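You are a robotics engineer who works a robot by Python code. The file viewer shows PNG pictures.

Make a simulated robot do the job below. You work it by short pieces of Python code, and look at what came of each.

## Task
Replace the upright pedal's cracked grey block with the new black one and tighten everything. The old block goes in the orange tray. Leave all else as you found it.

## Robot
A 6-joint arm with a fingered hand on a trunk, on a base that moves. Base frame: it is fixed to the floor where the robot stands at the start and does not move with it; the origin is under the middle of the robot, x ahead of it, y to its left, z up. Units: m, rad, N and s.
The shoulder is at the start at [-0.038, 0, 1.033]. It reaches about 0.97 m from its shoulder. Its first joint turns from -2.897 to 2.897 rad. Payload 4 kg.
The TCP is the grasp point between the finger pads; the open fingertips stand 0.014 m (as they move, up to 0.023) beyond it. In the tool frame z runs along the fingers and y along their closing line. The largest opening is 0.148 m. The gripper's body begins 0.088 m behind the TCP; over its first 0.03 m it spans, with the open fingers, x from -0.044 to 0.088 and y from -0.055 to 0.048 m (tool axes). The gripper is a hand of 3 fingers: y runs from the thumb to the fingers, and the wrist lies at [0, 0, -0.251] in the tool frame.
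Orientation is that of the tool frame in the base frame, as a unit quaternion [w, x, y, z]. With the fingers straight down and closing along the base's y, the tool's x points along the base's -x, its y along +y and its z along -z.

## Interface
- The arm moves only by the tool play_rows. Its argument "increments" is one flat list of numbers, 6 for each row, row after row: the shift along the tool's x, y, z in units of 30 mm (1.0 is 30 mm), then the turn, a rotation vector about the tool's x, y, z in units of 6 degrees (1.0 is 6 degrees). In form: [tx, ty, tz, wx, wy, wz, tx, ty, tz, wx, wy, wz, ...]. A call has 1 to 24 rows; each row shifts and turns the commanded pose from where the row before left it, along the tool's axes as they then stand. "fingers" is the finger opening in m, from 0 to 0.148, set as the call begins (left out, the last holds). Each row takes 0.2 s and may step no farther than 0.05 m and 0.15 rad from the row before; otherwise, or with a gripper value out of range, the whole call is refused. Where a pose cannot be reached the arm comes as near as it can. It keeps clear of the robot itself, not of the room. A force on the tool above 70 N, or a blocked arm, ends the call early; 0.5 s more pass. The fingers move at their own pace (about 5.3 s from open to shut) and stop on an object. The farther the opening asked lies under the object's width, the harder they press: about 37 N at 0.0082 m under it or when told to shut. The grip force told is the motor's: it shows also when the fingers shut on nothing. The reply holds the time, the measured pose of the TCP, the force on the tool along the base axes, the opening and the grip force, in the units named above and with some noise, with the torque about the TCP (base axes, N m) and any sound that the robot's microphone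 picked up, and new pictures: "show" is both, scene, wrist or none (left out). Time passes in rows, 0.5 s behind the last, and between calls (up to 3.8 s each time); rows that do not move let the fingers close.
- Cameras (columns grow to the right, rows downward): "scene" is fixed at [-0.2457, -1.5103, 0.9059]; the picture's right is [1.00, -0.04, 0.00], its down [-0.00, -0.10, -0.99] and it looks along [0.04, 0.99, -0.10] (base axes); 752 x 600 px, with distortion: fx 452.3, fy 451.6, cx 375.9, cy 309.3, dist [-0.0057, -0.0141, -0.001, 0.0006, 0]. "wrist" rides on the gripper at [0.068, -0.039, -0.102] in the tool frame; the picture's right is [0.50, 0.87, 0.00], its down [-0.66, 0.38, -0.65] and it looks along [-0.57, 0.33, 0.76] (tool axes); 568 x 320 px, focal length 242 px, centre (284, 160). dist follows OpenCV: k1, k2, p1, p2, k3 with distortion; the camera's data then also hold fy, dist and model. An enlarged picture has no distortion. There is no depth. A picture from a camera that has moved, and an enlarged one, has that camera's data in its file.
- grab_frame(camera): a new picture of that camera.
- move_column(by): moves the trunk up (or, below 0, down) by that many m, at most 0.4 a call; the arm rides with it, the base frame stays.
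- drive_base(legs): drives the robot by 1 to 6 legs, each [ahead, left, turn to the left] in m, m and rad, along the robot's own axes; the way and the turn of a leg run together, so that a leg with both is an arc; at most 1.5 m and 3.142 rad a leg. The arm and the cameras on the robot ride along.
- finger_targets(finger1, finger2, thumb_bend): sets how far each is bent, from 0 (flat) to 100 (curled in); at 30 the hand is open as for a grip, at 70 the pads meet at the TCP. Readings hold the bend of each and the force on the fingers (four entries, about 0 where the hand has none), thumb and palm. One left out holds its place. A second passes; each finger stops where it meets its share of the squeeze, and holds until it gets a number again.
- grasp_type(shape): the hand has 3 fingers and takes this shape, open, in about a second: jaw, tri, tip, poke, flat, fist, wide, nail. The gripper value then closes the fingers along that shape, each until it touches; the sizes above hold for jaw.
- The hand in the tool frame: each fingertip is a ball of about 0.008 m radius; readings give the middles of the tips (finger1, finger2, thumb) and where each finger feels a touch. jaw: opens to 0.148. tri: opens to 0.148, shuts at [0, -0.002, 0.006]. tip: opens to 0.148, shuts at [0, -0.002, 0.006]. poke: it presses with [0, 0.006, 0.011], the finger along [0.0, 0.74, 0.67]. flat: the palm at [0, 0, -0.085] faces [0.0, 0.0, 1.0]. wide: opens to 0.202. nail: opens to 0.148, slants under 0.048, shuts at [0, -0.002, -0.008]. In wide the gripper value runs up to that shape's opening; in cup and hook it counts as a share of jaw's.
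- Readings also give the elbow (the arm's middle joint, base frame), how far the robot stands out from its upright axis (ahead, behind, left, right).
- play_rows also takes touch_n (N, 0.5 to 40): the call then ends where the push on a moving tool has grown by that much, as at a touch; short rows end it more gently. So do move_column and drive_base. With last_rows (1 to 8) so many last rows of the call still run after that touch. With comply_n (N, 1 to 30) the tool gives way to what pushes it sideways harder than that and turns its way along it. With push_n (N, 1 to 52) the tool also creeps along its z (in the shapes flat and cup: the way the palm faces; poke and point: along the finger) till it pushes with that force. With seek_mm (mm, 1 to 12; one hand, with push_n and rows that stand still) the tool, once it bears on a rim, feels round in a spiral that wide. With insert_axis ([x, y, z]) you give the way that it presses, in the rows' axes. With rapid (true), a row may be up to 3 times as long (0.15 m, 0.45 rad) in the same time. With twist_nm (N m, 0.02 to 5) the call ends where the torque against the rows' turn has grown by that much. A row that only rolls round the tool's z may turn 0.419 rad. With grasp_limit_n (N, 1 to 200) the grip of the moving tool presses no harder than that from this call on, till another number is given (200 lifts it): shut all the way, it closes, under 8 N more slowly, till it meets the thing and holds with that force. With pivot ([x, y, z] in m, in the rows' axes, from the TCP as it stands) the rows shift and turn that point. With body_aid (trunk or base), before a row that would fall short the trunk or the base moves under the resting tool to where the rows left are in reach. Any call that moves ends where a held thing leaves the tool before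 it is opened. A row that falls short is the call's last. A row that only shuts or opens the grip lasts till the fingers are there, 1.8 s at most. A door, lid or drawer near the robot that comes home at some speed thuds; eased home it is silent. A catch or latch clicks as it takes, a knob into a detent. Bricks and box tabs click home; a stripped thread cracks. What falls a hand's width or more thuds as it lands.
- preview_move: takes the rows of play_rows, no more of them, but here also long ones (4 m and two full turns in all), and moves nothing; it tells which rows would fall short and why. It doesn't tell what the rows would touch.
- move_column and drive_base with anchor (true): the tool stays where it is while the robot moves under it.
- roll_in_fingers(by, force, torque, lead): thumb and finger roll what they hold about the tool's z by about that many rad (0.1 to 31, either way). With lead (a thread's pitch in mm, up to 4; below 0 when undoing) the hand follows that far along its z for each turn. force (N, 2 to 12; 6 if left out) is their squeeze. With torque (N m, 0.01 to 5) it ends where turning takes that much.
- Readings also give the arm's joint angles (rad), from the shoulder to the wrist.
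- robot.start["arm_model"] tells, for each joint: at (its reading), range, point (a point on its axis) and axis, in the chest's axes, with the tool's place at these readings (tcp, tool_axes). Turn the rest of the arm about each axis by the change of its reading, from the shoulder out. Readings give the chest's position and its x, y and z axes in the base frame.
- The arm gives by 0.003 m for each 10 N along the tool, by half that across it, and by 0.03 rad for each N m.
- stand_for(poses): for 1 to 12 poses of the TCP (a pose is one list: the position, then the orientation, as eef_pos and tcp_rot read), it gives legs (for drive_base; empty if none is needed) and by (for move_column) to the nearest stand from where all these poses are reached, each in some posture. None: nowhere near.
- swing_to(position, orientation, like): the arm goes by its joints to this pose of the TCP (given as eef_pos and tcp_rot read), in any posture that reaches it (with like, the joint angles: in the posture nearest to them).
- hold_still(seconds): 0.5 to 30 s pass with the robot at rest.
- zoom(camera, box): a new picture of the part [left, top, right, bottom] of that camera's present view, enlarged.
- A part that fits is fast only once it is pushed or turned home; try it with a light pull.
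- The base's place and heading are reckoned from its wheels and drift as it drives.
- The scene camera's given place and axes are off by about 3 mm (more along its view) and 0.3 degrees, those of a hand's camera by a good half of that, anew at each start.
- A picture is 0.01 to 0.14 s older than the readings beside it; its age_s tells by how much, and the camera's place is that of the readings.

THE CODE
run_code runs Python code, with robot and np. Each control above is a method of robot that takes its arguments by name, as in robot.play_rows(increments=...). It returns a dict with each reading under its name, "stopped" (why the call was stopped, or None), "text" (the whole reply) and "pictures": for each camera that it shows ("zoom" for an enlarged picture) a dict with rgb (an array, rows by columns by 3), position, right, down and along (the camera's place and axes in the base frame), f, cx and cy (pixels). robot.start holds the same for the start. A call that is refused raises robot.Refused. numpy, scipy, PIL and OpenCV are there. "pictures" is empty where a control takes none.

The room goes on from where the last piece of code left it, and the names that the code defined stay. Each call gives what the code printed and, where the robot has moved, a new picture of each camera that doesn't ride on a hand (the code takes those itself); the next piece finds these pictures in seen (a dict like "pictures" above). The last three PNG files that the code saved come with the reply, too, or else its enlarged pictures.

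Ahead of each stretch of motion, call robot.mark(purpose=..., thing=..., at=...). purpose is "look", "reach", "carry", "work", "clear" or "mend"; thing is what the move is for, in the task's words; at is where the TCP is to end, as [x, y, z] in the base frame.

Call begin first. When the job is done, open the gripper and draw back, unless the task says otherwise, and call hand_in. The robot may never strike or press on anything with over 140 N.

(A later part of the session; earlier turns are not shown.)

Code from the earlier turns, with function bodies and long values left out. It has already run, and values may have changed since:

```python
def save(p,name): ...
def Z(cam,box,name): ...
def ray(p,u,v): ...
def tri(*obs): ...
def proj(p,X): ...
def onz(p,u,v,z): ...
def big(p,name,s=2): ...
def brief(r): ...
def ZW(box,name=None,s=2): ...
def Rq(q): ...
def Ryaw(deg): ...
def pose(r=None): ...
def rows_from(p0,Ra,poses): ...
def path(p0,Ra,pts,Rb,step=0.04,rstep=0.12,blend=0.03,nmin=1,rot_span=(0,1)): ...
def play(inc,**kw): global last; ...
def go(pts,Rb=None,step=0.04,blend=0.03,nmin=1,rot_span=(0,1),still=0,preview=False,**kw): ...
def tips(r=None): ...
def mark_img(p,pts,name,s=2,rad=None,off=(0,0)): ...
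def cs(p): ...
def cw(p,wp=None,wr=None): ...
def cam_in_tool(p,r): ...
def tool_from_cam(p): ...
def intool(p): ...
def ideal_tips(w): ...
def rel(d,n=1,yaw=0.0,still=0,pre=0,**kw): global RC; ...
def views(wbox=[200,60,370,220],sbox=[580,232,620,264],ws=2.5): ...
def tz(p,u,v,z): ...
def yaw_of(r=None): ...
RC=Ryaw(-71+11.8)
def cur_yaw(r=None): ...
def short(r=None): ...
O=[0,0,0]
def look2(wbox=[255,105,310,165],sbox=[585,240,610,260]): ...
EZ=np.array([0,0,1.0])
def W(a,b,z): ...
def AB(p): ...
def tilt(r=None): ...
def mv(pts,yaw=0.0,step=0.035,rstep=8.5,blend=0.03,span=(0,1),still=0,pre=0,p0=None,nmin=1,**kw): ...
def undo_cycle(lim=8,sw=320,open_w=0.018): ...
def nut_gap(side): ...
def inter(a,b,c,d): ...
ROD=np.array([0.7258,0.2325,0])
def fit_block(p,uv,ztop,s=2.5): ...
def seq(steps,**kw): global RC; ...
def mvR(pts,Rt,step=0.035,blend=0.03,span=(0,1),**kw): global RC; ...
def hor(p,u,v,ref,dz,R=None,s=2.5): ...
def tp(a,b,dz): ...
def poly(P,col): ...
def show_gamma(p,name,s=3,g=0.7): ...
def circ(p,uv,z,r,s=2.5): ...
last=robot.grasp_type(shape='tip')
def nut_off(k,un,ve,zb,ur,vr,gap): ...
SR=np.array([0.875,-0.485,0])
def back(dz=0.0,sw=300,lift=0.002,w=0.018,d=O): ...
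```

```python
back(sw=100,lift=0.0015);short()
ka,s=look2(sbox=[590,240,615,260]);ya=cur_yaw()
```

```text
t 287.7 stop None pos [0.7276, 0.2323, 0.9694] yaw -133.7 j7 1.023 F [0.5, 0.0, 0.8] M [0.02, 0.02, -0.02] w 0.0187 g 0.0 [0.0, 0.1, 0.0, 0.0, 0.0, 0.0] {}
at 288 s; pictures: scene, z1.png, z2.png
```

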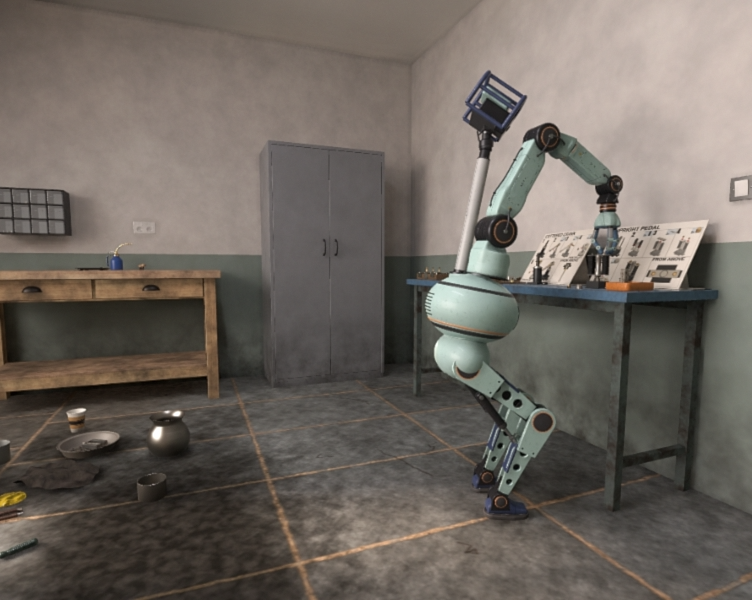

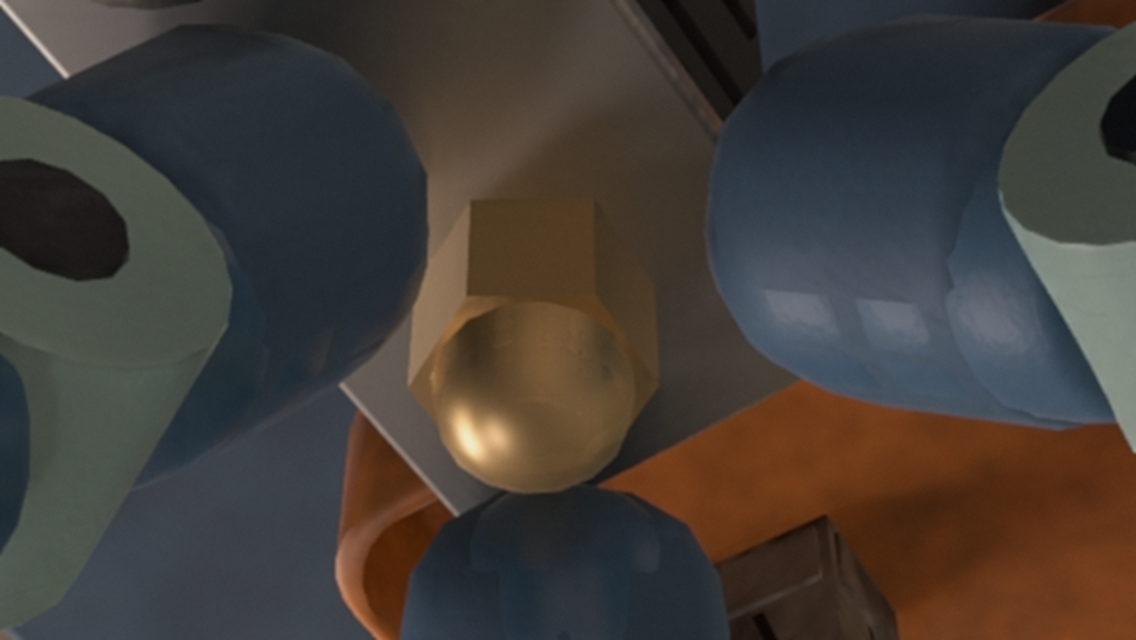

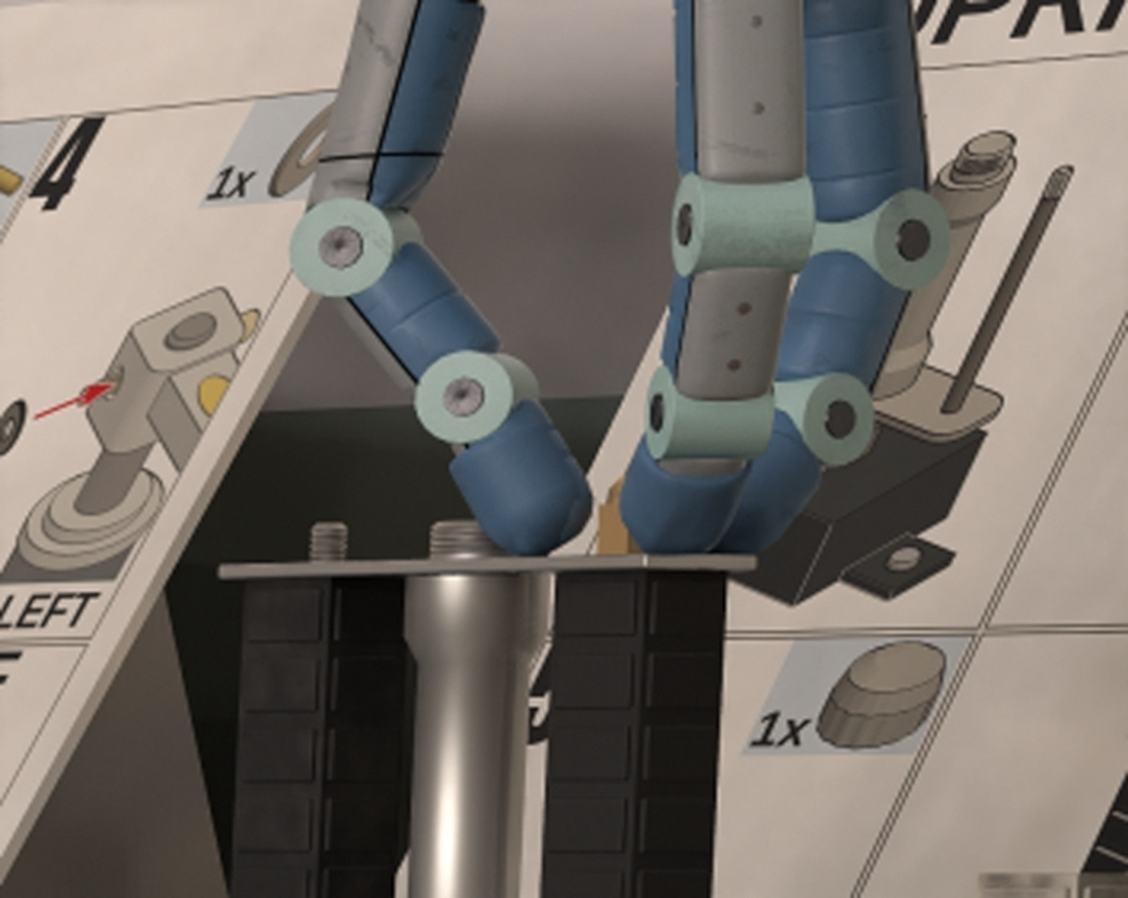

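```python
seq([(np.array([-0.0015,-0.0001,0]),0,1),(O,0,3),(O,-45,6),(O,0,2)],fingers=0.0,grasp_limit_n=26,twist_nm=0.15);print(last['text']);short()
k,s=look2(sbox=[590,240,615,260])
```

```text
time_s: 290.3
eef_pos: [0.7255, 0.234, 0.9742]
tcp_rot: [-0.002, 1.0, 0.008, 0.002]
contact_force: [0.5, 0.9, 12.6]
mean force: [0.13, 0.53, 12.55]
moment: [0.03, -0.01, 0.01]
grip_width: 0.0079
grip_force: 25.6
shape: tip
bend: [70.0, 70.0, 69.0]
finger forces: [24.7, 18.7, 0.1, 0.1, 34.4, 0.0]
fingertips: [[0.0093, 0.0021, 0.0057], [-0.005, 0.008, 0.0045], [0.0006, -0.0037, 0.0011]]
touch: [[0.0049, 0.0018, 0.0095], [-0.0036, 0.0053, 0.0116], [0.0011, -0.0025, 0.008]]
joint angles: [-0.243, 0.178, 0.0, 1.752, -0.051, 1.025, 1.815]
elbow: [0.4204, 0.1546, 1.3694]
joints allow a turn about the tool's z of: [1.047, -4.712]
trunk travel left (down, up): [-0.184, 0.133]
robot x, y, heading: [0.2905, 0.1296, -0.004]
stands out: [0.527, 0.312, 0.349, 0.26]
chest position: [0.2222, 0.1309, 1.0387]
chest axes: [[0.9829, -0.0057, -0.1838], [0.0058, 1.0, 0.0001], [0.1838, -0.0012, 0.983]]
t 290.3 stop None pos [0.7255, 0.234, 0.9742] yaw -179.1 j7 1.815 F [0.13, 0.53, 12.55] M [0.03, -0.01, 0.01] w 0.0079 g 25.6 [24.7, 18.7, 0.1, 0.1, 34.4, 0.0] {}
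at 290 s; pictures: scene, z1.png, z2.png
```

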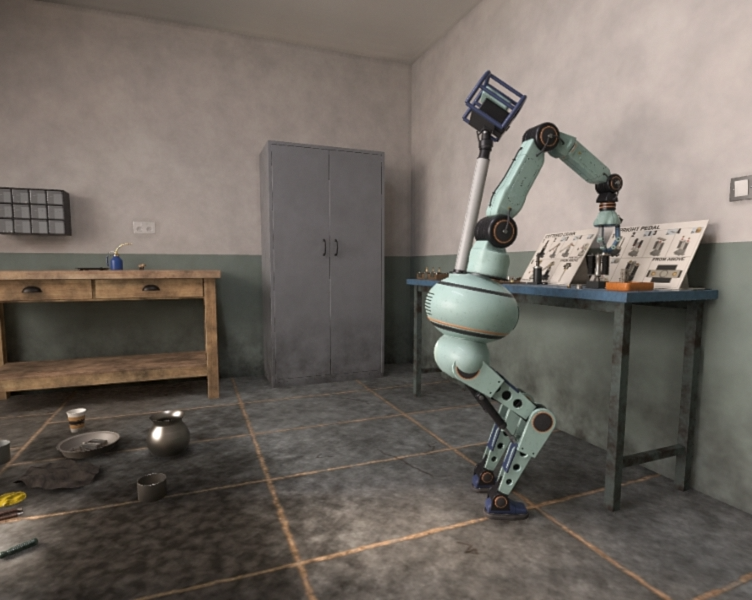

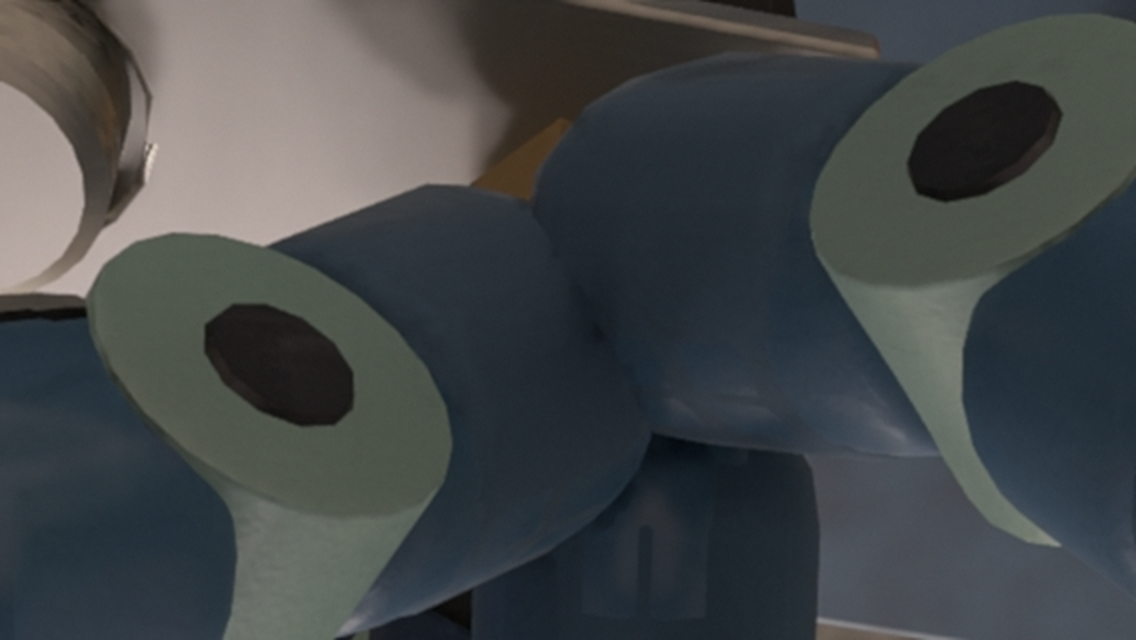

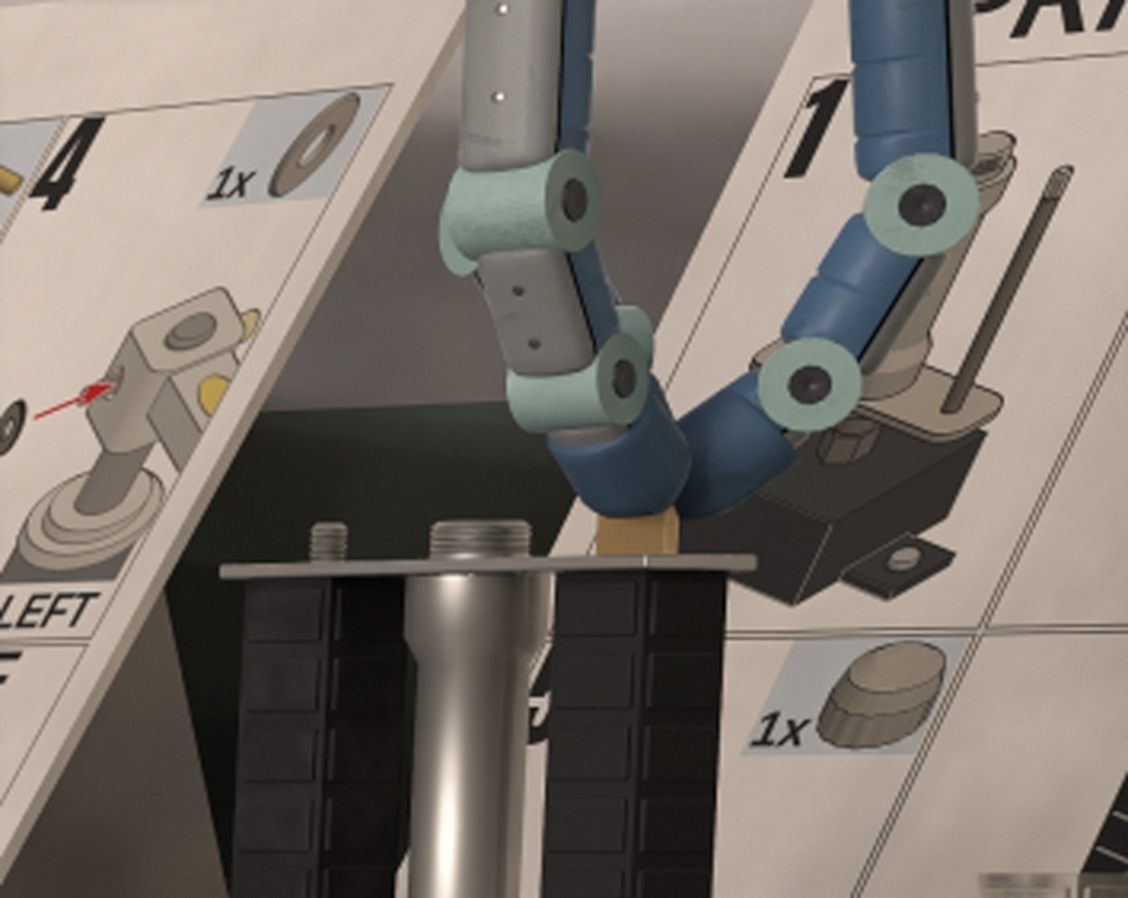

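```python
robot.mark(purpose='clear',thing="nut for the new block's rod",at=list(ROD+1.0*EZ))
seq([(0.003*EZ,0,1),(O,0,1)],fingers=0.020,grasp_limit_n=8);short()
kb=ZW([255,105,310,165],'z3.png',2);yb=cur_yaw()
NBp=np.array([0.6070,0.2853,0.8355])
robot.mark(purpose='reach',thing="nut for the sound block's rod",at=list(NBp))
p0=np.array(last['eef_pos'])
mv([p0+0.035*EZ,NBp+0.16*EZ,NBp+0.020*EZ],yaw=103.5,span=(0.1,0.9));short();print(tilt())
n1,sn1=views(wbox=[225,70,340,180],sbox=[550,262,590,298],ws=2)
```

```text
t 291.3 stop None pos [0.7252, 0.2321, 0.9731] yaw -179.1 j7 1.812 F [0.5, -0.2, 0.4] M [0.01, 0.03, -0.04] w 0.0208 g 0.1 [0.0, 0.0, 0.0, 0.0, 0.0, 0.0] {}
t 294.9 stop None pos [0.6088, 0.2846, 0.8539] yaw -75.6 j7 0.298 F [0.2, 0.3, 0.5] M [0.02, -0.02, 0.02] w 0.0194 g 0.0 [0.0, 0.1, 0.0, 0.0, 0.0, 0.0] {}
[ 0.0004 -0.0028]
at 295 s; pictures: scene, z3.png, z1.png, z2.png
```

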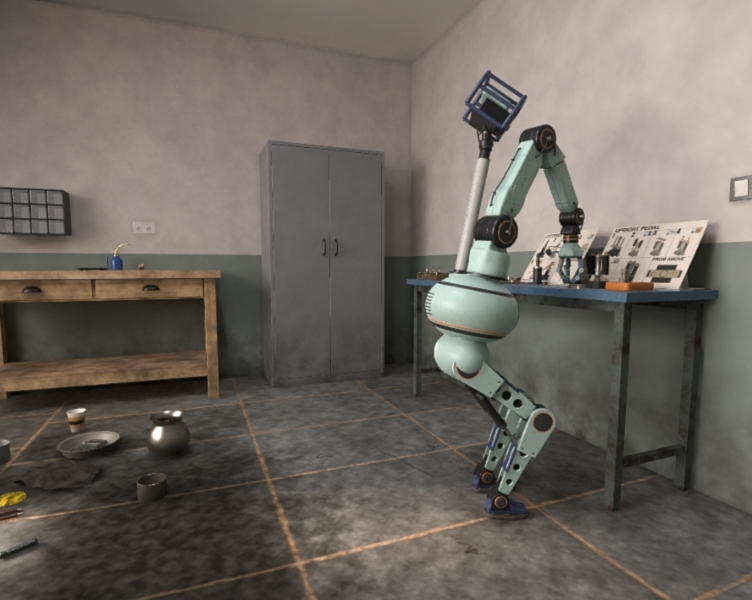

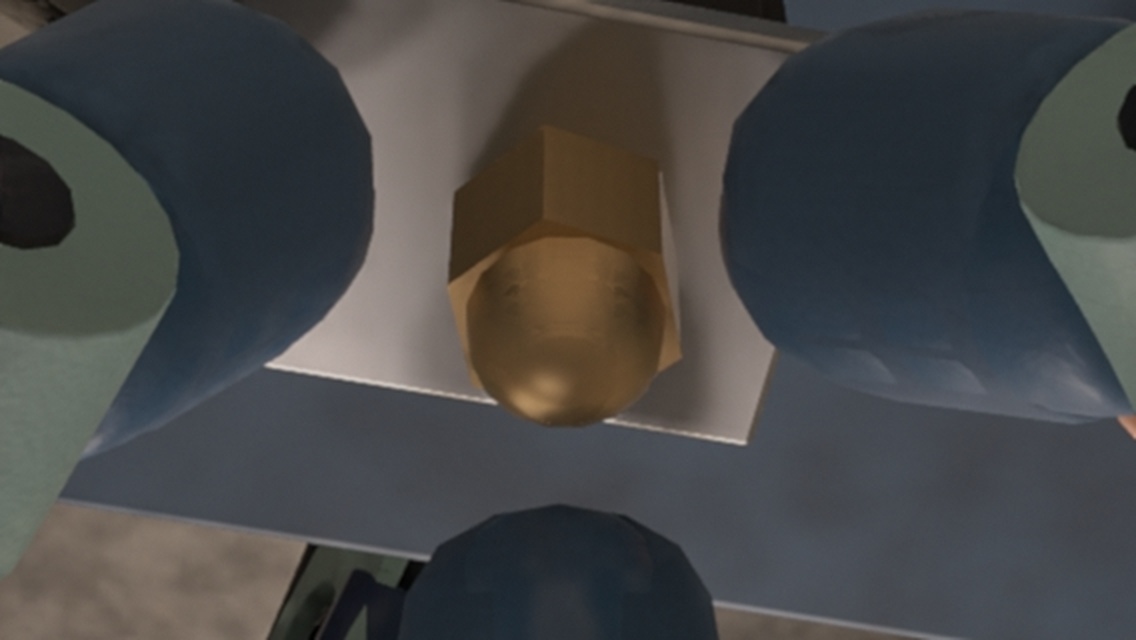

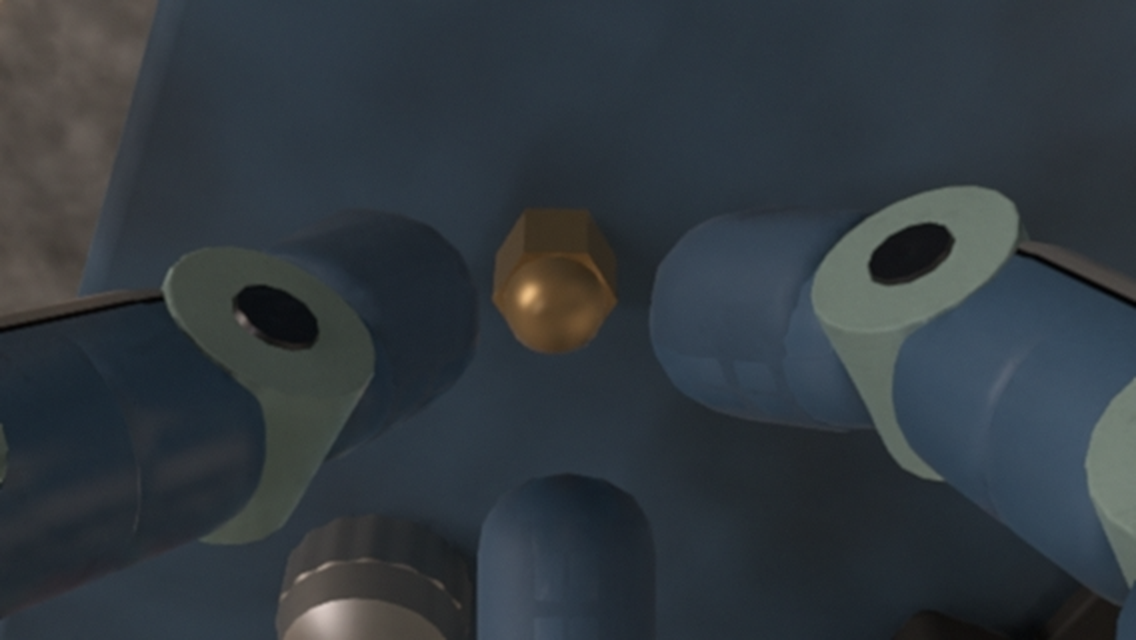

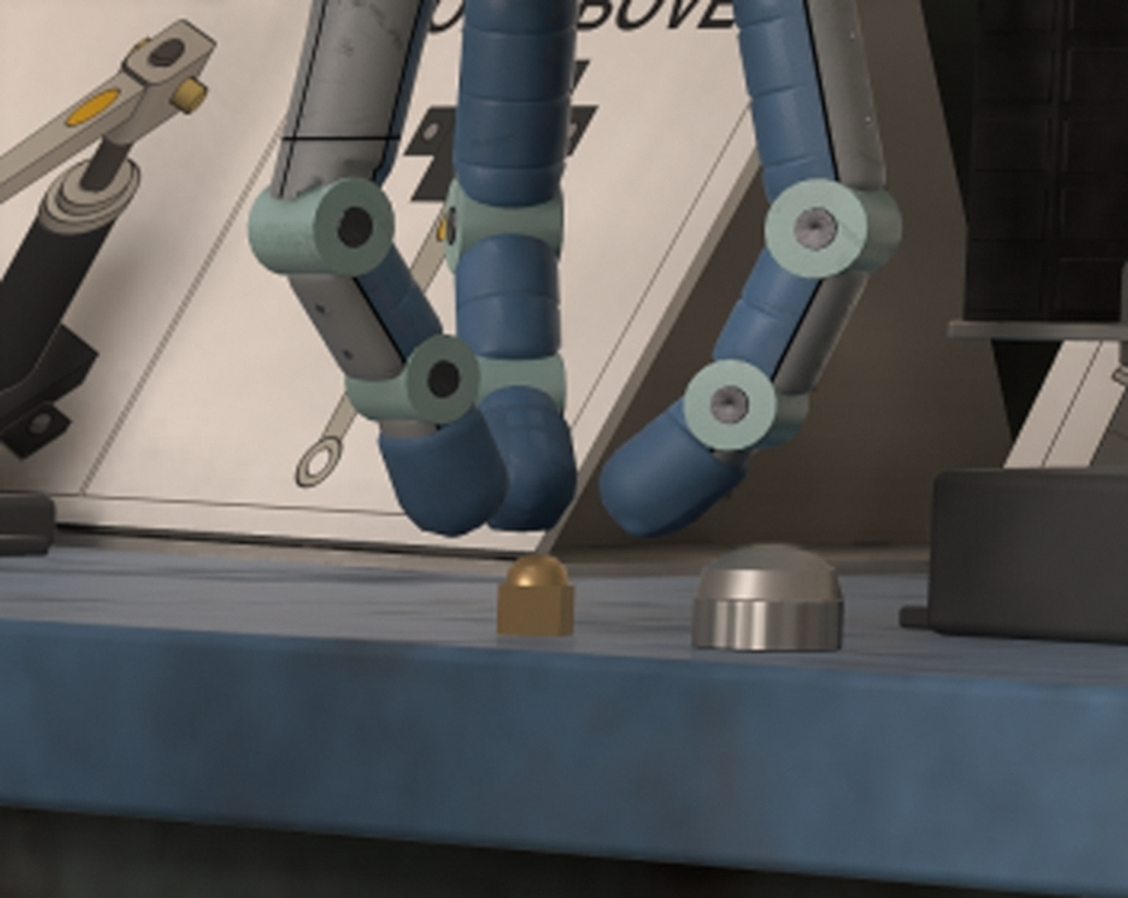

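```python
t=tz(n1,555/2,300/2,0.0236);d=RC.apply([t[0],t[1],0]);print(t,d)
seq([(d-0.005*EZ,0,1),(-0.012*EZ,0,3)],touch_n=3);short()
n2=ZW([255,105,310,165],'z3.png',2)
seq([(O,0,2)],fingers=0.0,grasp_limit_n=6);short();print(last['fingertips'],last.get('touch'))
n3,sn3=look2(sbox=[550,262,590,298])
```

```text
[-0.0001 -0.0013  0.0236] [-0.0012 -0.0005  0.    ]
t 296.1 stop None pos [0.6061, 0.2839, 0.8372] yaw -75.6 j7 0.312 F [-0.2, 0.1, 0.4] M [0.0, 0.01, 0.03] w 0.0194 g 0.1 [0.0, 0.1, 0.0, 0.1, 0.0, 0.0] {}
t 297.2 stop None pos [0.6061, 0.284, 0.8373] yaw -75.6 j7 0.312 F [0.0, 0.13, 0.87] M [-0.02, -0.02, -0.02] w 0.0047 g 6.2 [5.7, 5.4, 0.0, 0.0, 5.8, 0.1] {}
[[0.0087, 0.0052, 0.0054], [-0.0097, 0.0066, 0.0061], [-0.0001, -0.0099, 0.0059]] [[0.005, 0.0034, 0.0076], [-0.0055, 0.0032, 0.0069], [-0.0003, -0.0033, 0.0083]]
at 297 s; pictures: scene, z3.png, z1.png, z2.png
```

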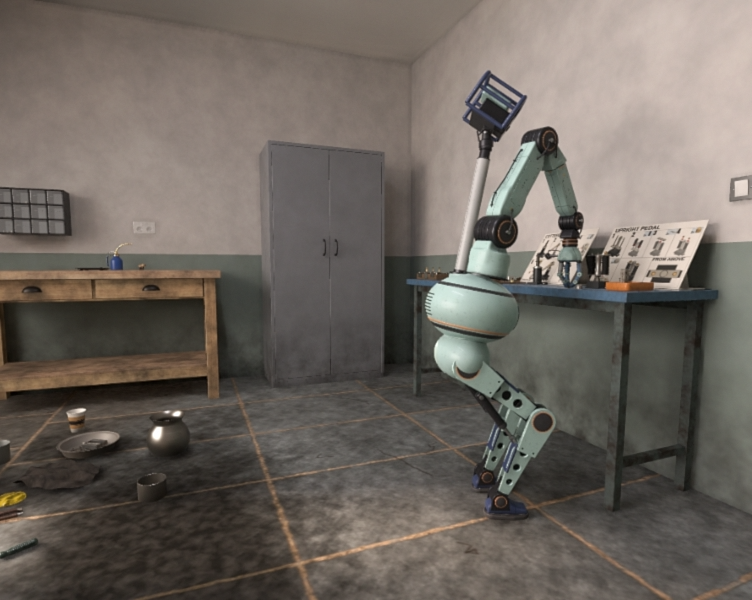

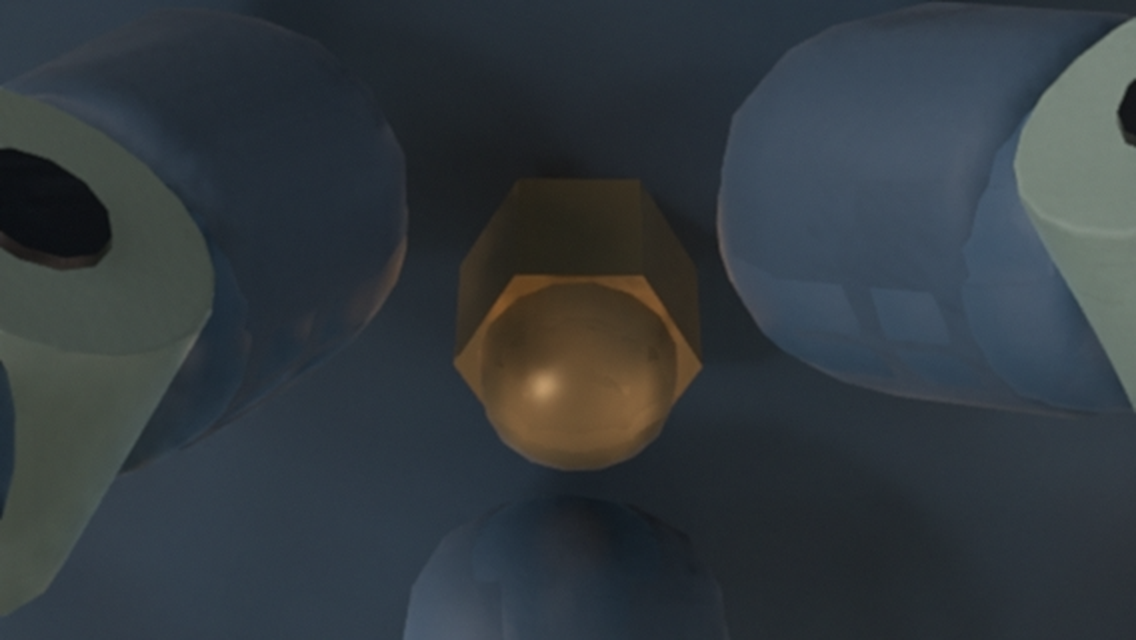

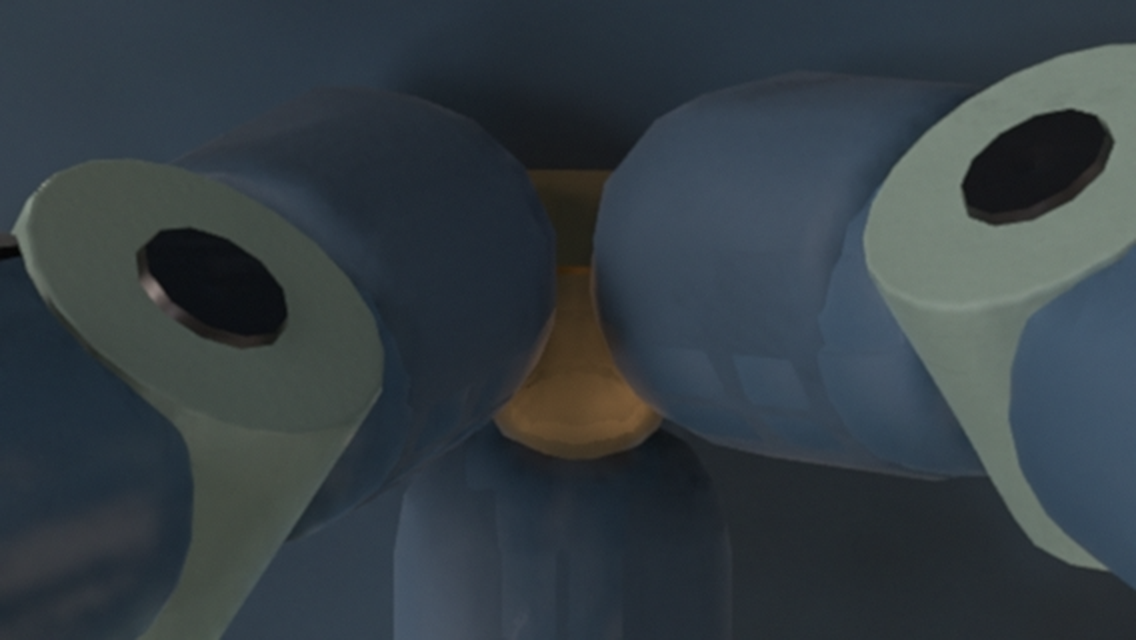

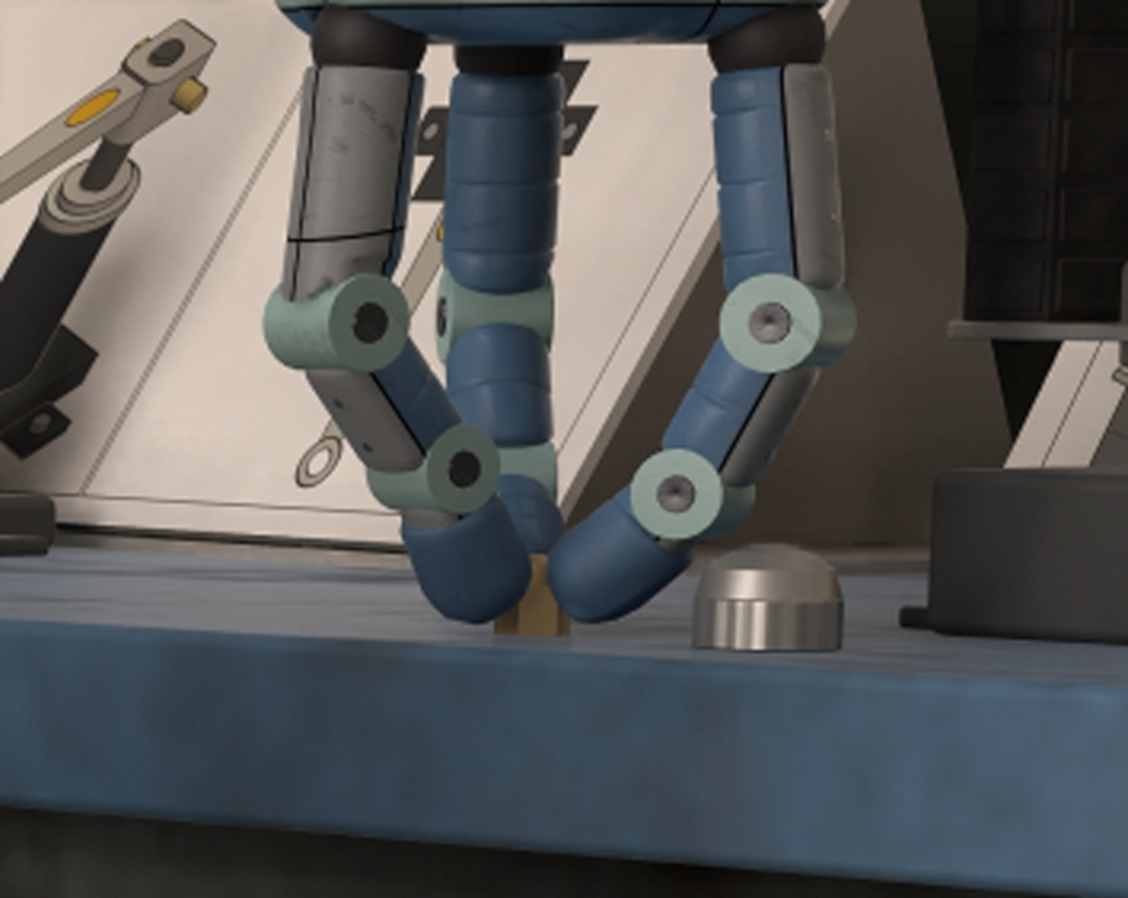

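```python
RODB=np.array([0.7043,0.2945,0])
robot.mark(purpose='carry',thing="nut for the sound block's rod",at=list(RODB+0.975*EZ))
p0=np.array(last['eef_pos'])
mv([p0+0.165*EZ,RODB+1.008*EZ,RODB+0.989*EZ],yaw=169.6,span=(0.06,0.98));short();print(tilt())
k,s=look2(sbox=[582,240,607,260])
```

```text
t 302.1 stop None pos [0.7044, 0.2953, 0.989] yaw -265.9 j7 -2.786 F [0.1, 0.4, -0.2] M [0.0, 0.0, 0.05] w 0.0049 g 6.0 [4.9, 5.2, 0.0, 0.1, 5.3, 0.1] {}
[ 0.006  -0.0083]
at 302 s; pictures: scene, z1.png, z2.png
```

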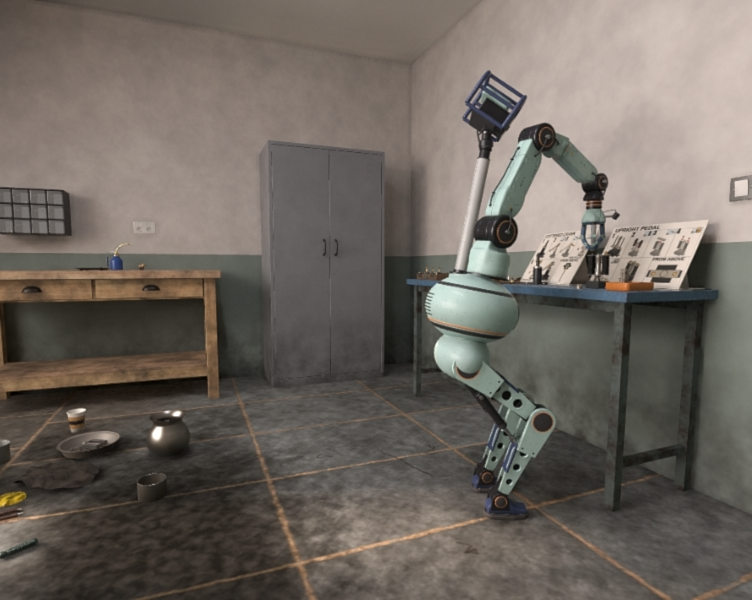

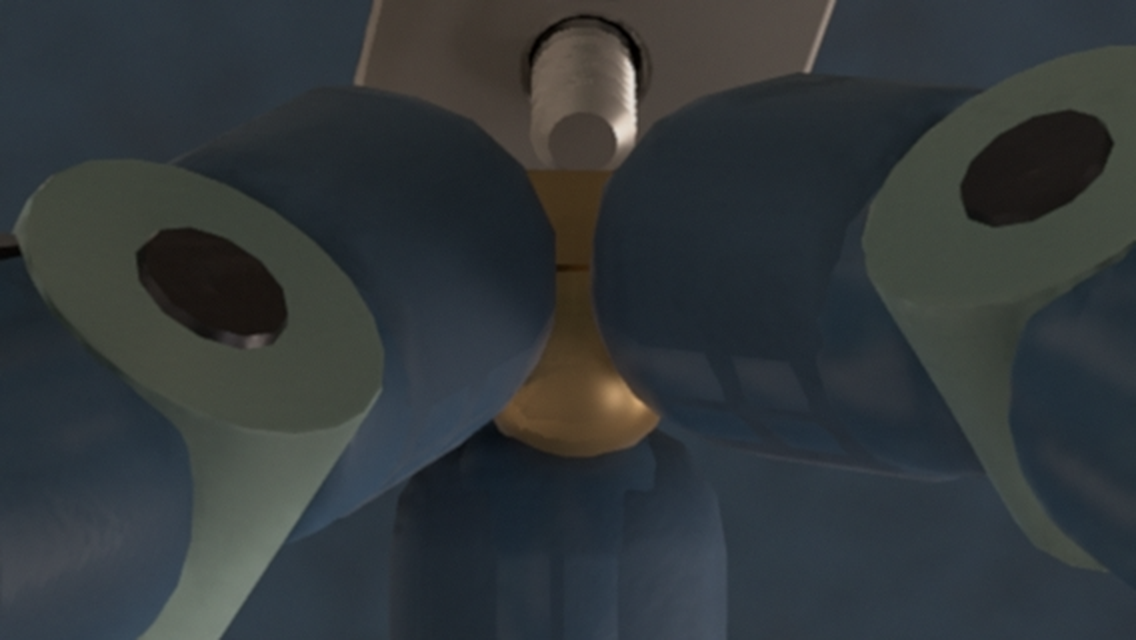

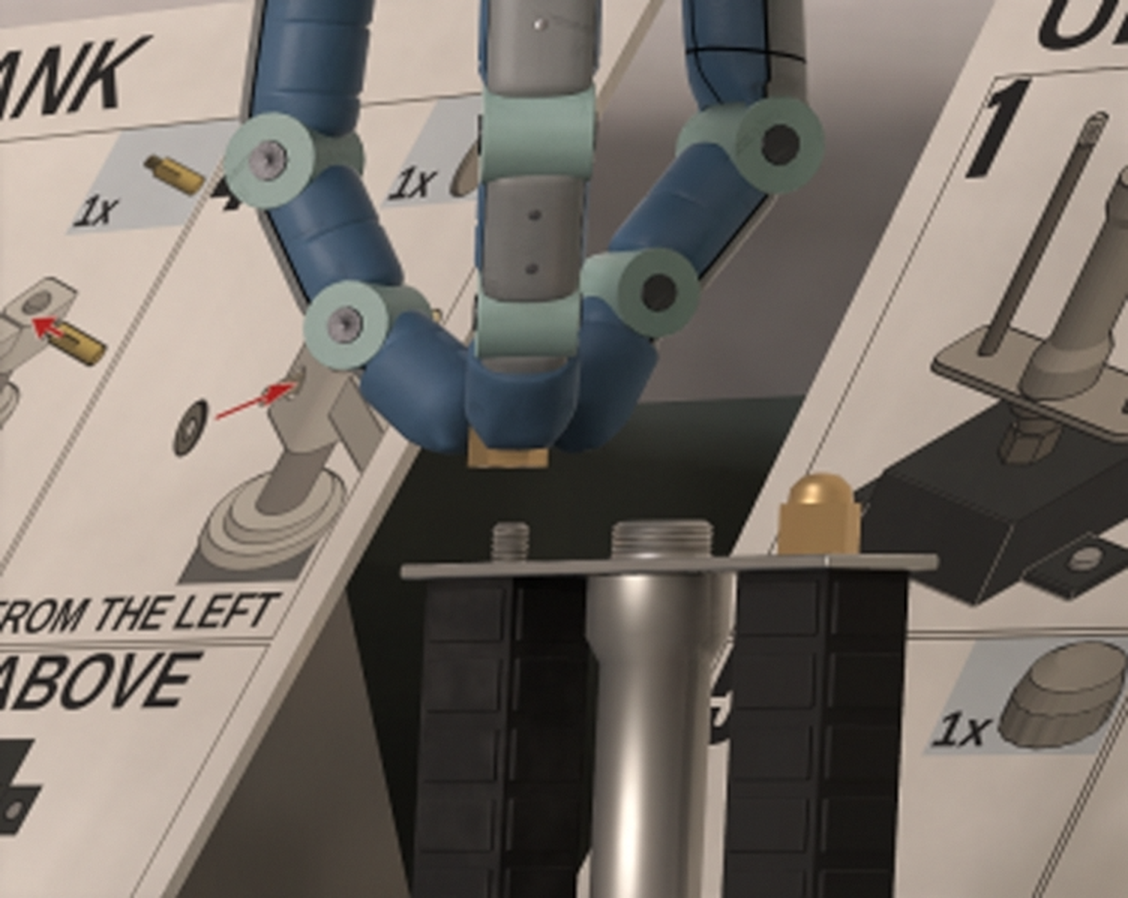

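```python
d=nut_off(k,577,169,0.0170,582,143,0.010)
d=d+0.6*(0.0009-d@SR)*SR;print(d)
assert np.linalg.norm(d)<0.003
seq([(d-0.004*EZ,0,1),(-0.005*EZ,0,2),(-0.006*EZ,0,5)],touch_n=1.5);short();print(nut_gap('B'))
k,s=look2(sbox=[582,240,607,260])
```

```text
nut [0.     0.0008 0.017 ] rod [0.0011 0.0005 0.027 ] shift [ 0.0004 -0.001   0.    ] scene-right mm 0.8347860909669226
[ 0.0004 -0.001   0.    ]
t 304.4 stop stopped in row 8: the force on the tool changed by as much as was asked; the commanded pose now lies on the row's line, as far along as the tool got pos [0.7049, 0.2933, 0.9758] yaw -265.9 j7 -2.786 F [-0.5, -0.4, 0.3] M [0.02, 0.0, 0.04] w 0.0066 g 6.4 [5.0, 5.3, 0.1, 0.0, 5.5, 0.0] {}
3.7380000000000004
at 304 s; pictures: scene, z1.png, z2.png
```

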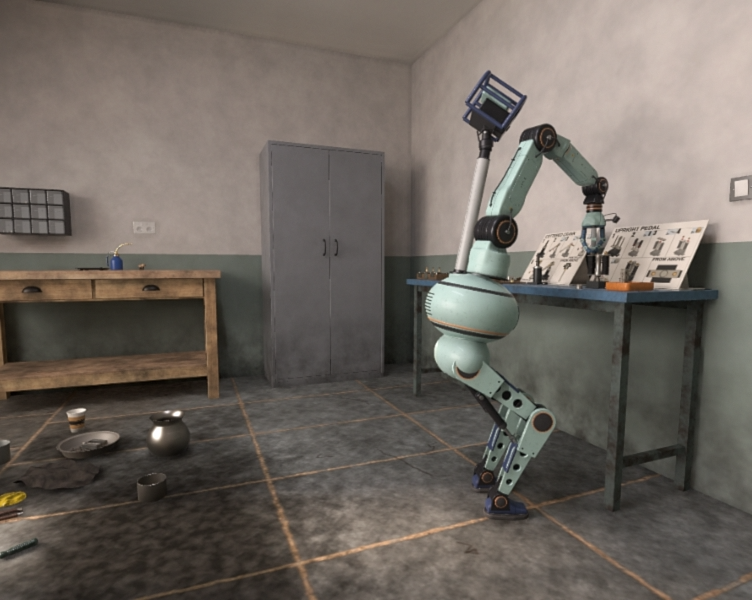

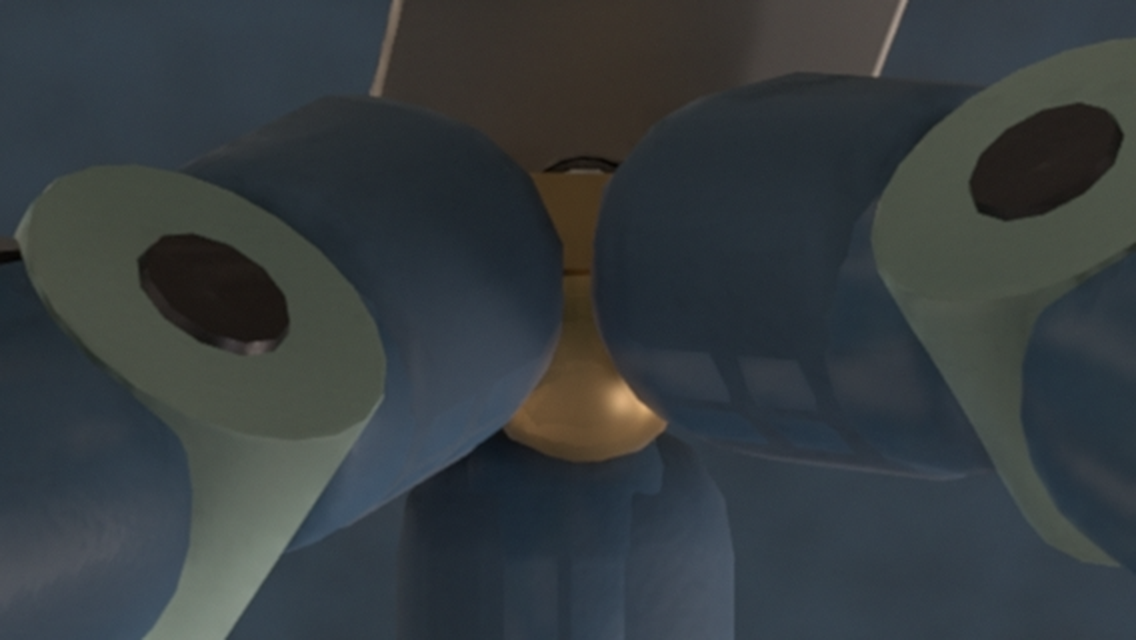

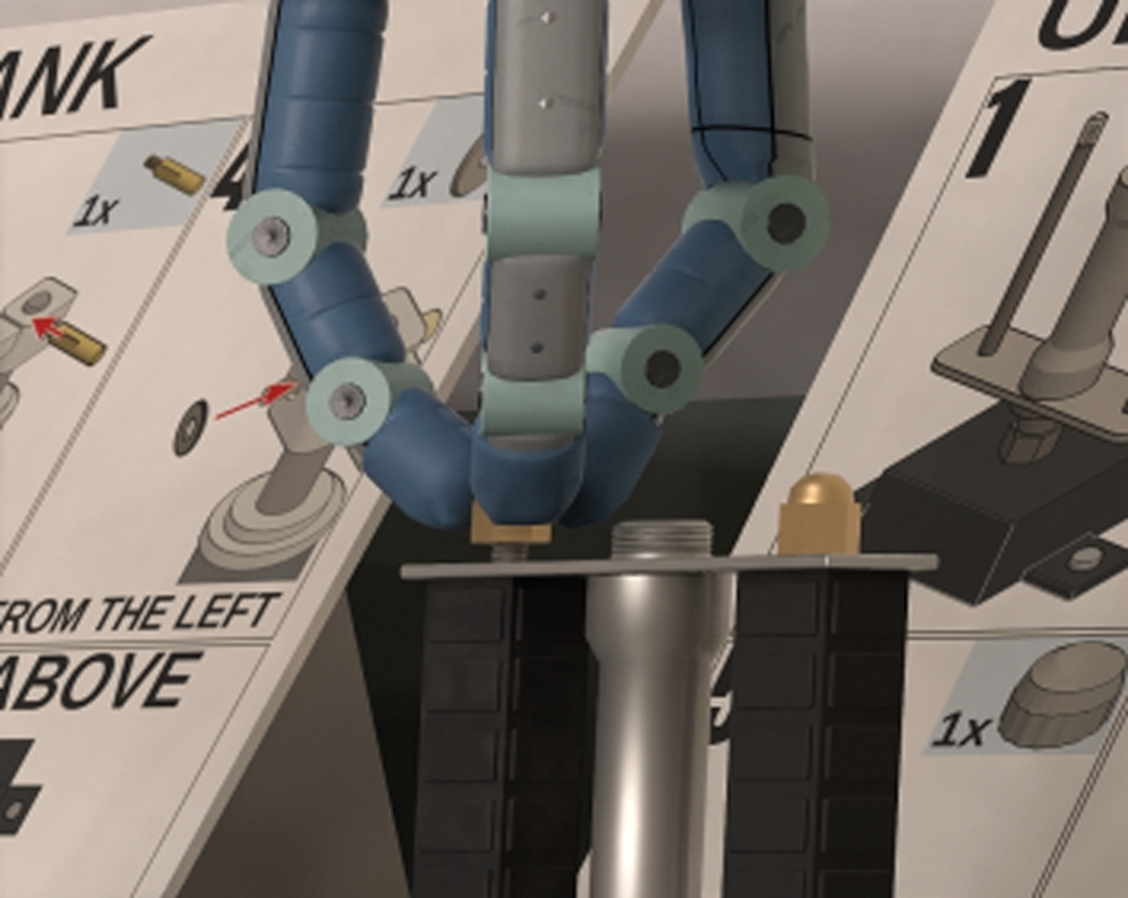

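```python
robot.mark(purpose='work',thing="nut for the sound block's rod",at=list(RODB+0.971*EZ))
seq([(-0.0008*EZ+np.array([-0.0004,-0.0001,0]),0,1),(-0.0007*EZ,-300,13)],twist_nm=0.12);short();g0=nut_gap('B');print(g0)
assert not last['stopped'] and g0<3.4
for i in range(3):
    back(dz=-0.0004 if i==0 else 0);short()
    if last['stopped']: break
    seq([(O,0,3),(-0.00075*EZ,-300,13)],fingers=0.0,grasp_limit_n=8,twist_nm=0.1);short();print('gap',nut_gap('B'))
    if last['stopped']: break
else:
    s_=robot.zoom(camera='scene',box=[582,240,607,260])['pictures']['zoom'];big(s_,'z3.png',1.5)
    back();short()
k,s=look2(sbox=[582,240,607,260])
```

```text
t 307.7 stop None pos [0.7052, 0.2951, 0.9743] yaw -206.1 j7 2.447 F [1.3, 1.1, 5.0] M [0.01, 0.01, 0.0] w 0.0061 g 5.3 [5.6, 6.0, 0.0, 0.1, 7.0, 0.1] {}
2.67
t 312.8 stop None pos [0.7035, 0.2945, 0.9729] yaw -265.9 j7 -2.787 F [-0.4, -0.4, 0.2] M [0.0, -0.04, 0.01] w 0.0181 g 0.1 [0.1, 0.0, 0.1, 0.1, 0.1, 0.1] {}
t 317.1 stop None pos [0.703, 0.2941, 0.9725] yaw -206.2 j7 2.447 F [-0.7, 0.2, 2.9] M [-0.02, 0.01, 0.0] w 0.0069 g 8.0 [7.8, 7.1, 0.0, 0.0, 7.4, 0.1] {}
gap 1.8690000000000002
t 321.2 stop None pos [0.7046, 0.2943, 0.9707] yaw -265.7 j7 -2.787 F [-0.5, 0.2, 0.8] M [-0.02, -0.03, -0.04] w 0.0177 g 0.1 [0.1, 0.1, 0.0, 0.1, 0.0, 0.1] {}
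t 325.5 stop None pos [0.704, 0.2946, 0.9709] yaw -206.1 j7 2.447 F [-0.2, -0.4, -0.5] M [-0.02, 0.0, 0.03] w 0.0079 g 5.4 [7.2, 6.7, 0.0, 0.0, 6.4, 0.0] {}
gap 1.068
t 329.8 stop None pos [0.7038, 0.2939, 0.971] yaw -266.2 j7 -2.784 F [0.0, 0.6, -0.1] M [0.01, 0.01, 0.01] w 0.0178 g 0.1 [0.0, 0.0, 0.0, 0.0, 0.0, 0.0] {}
t 334.1 stop None pos [0.7036, 0.2946, 0.9693] yaw -206.0 j7 2.443 F [-0.9, -0.7, 0.5] M [-0.02, 0.01, -0.02] w 0.0085 g 5.8 [7.4, 6.8, 0.1, 0.0, 6.2, 0.0] {}
gap 0.534
t 338.4 stop None pos [0.7037, 0.2949, 0.9708] yaw -265.9 j7 -2.787 F [0.6, 0.1, 1.0] M [0.01, 0.01, 0.01] w 0.0188 g 0.0 [0.0, 0.0, 0.1, 0.0, 0.0, 0.0] {}
at 338 s; pictures: scene, z3.png, z1.png, z2.png
```

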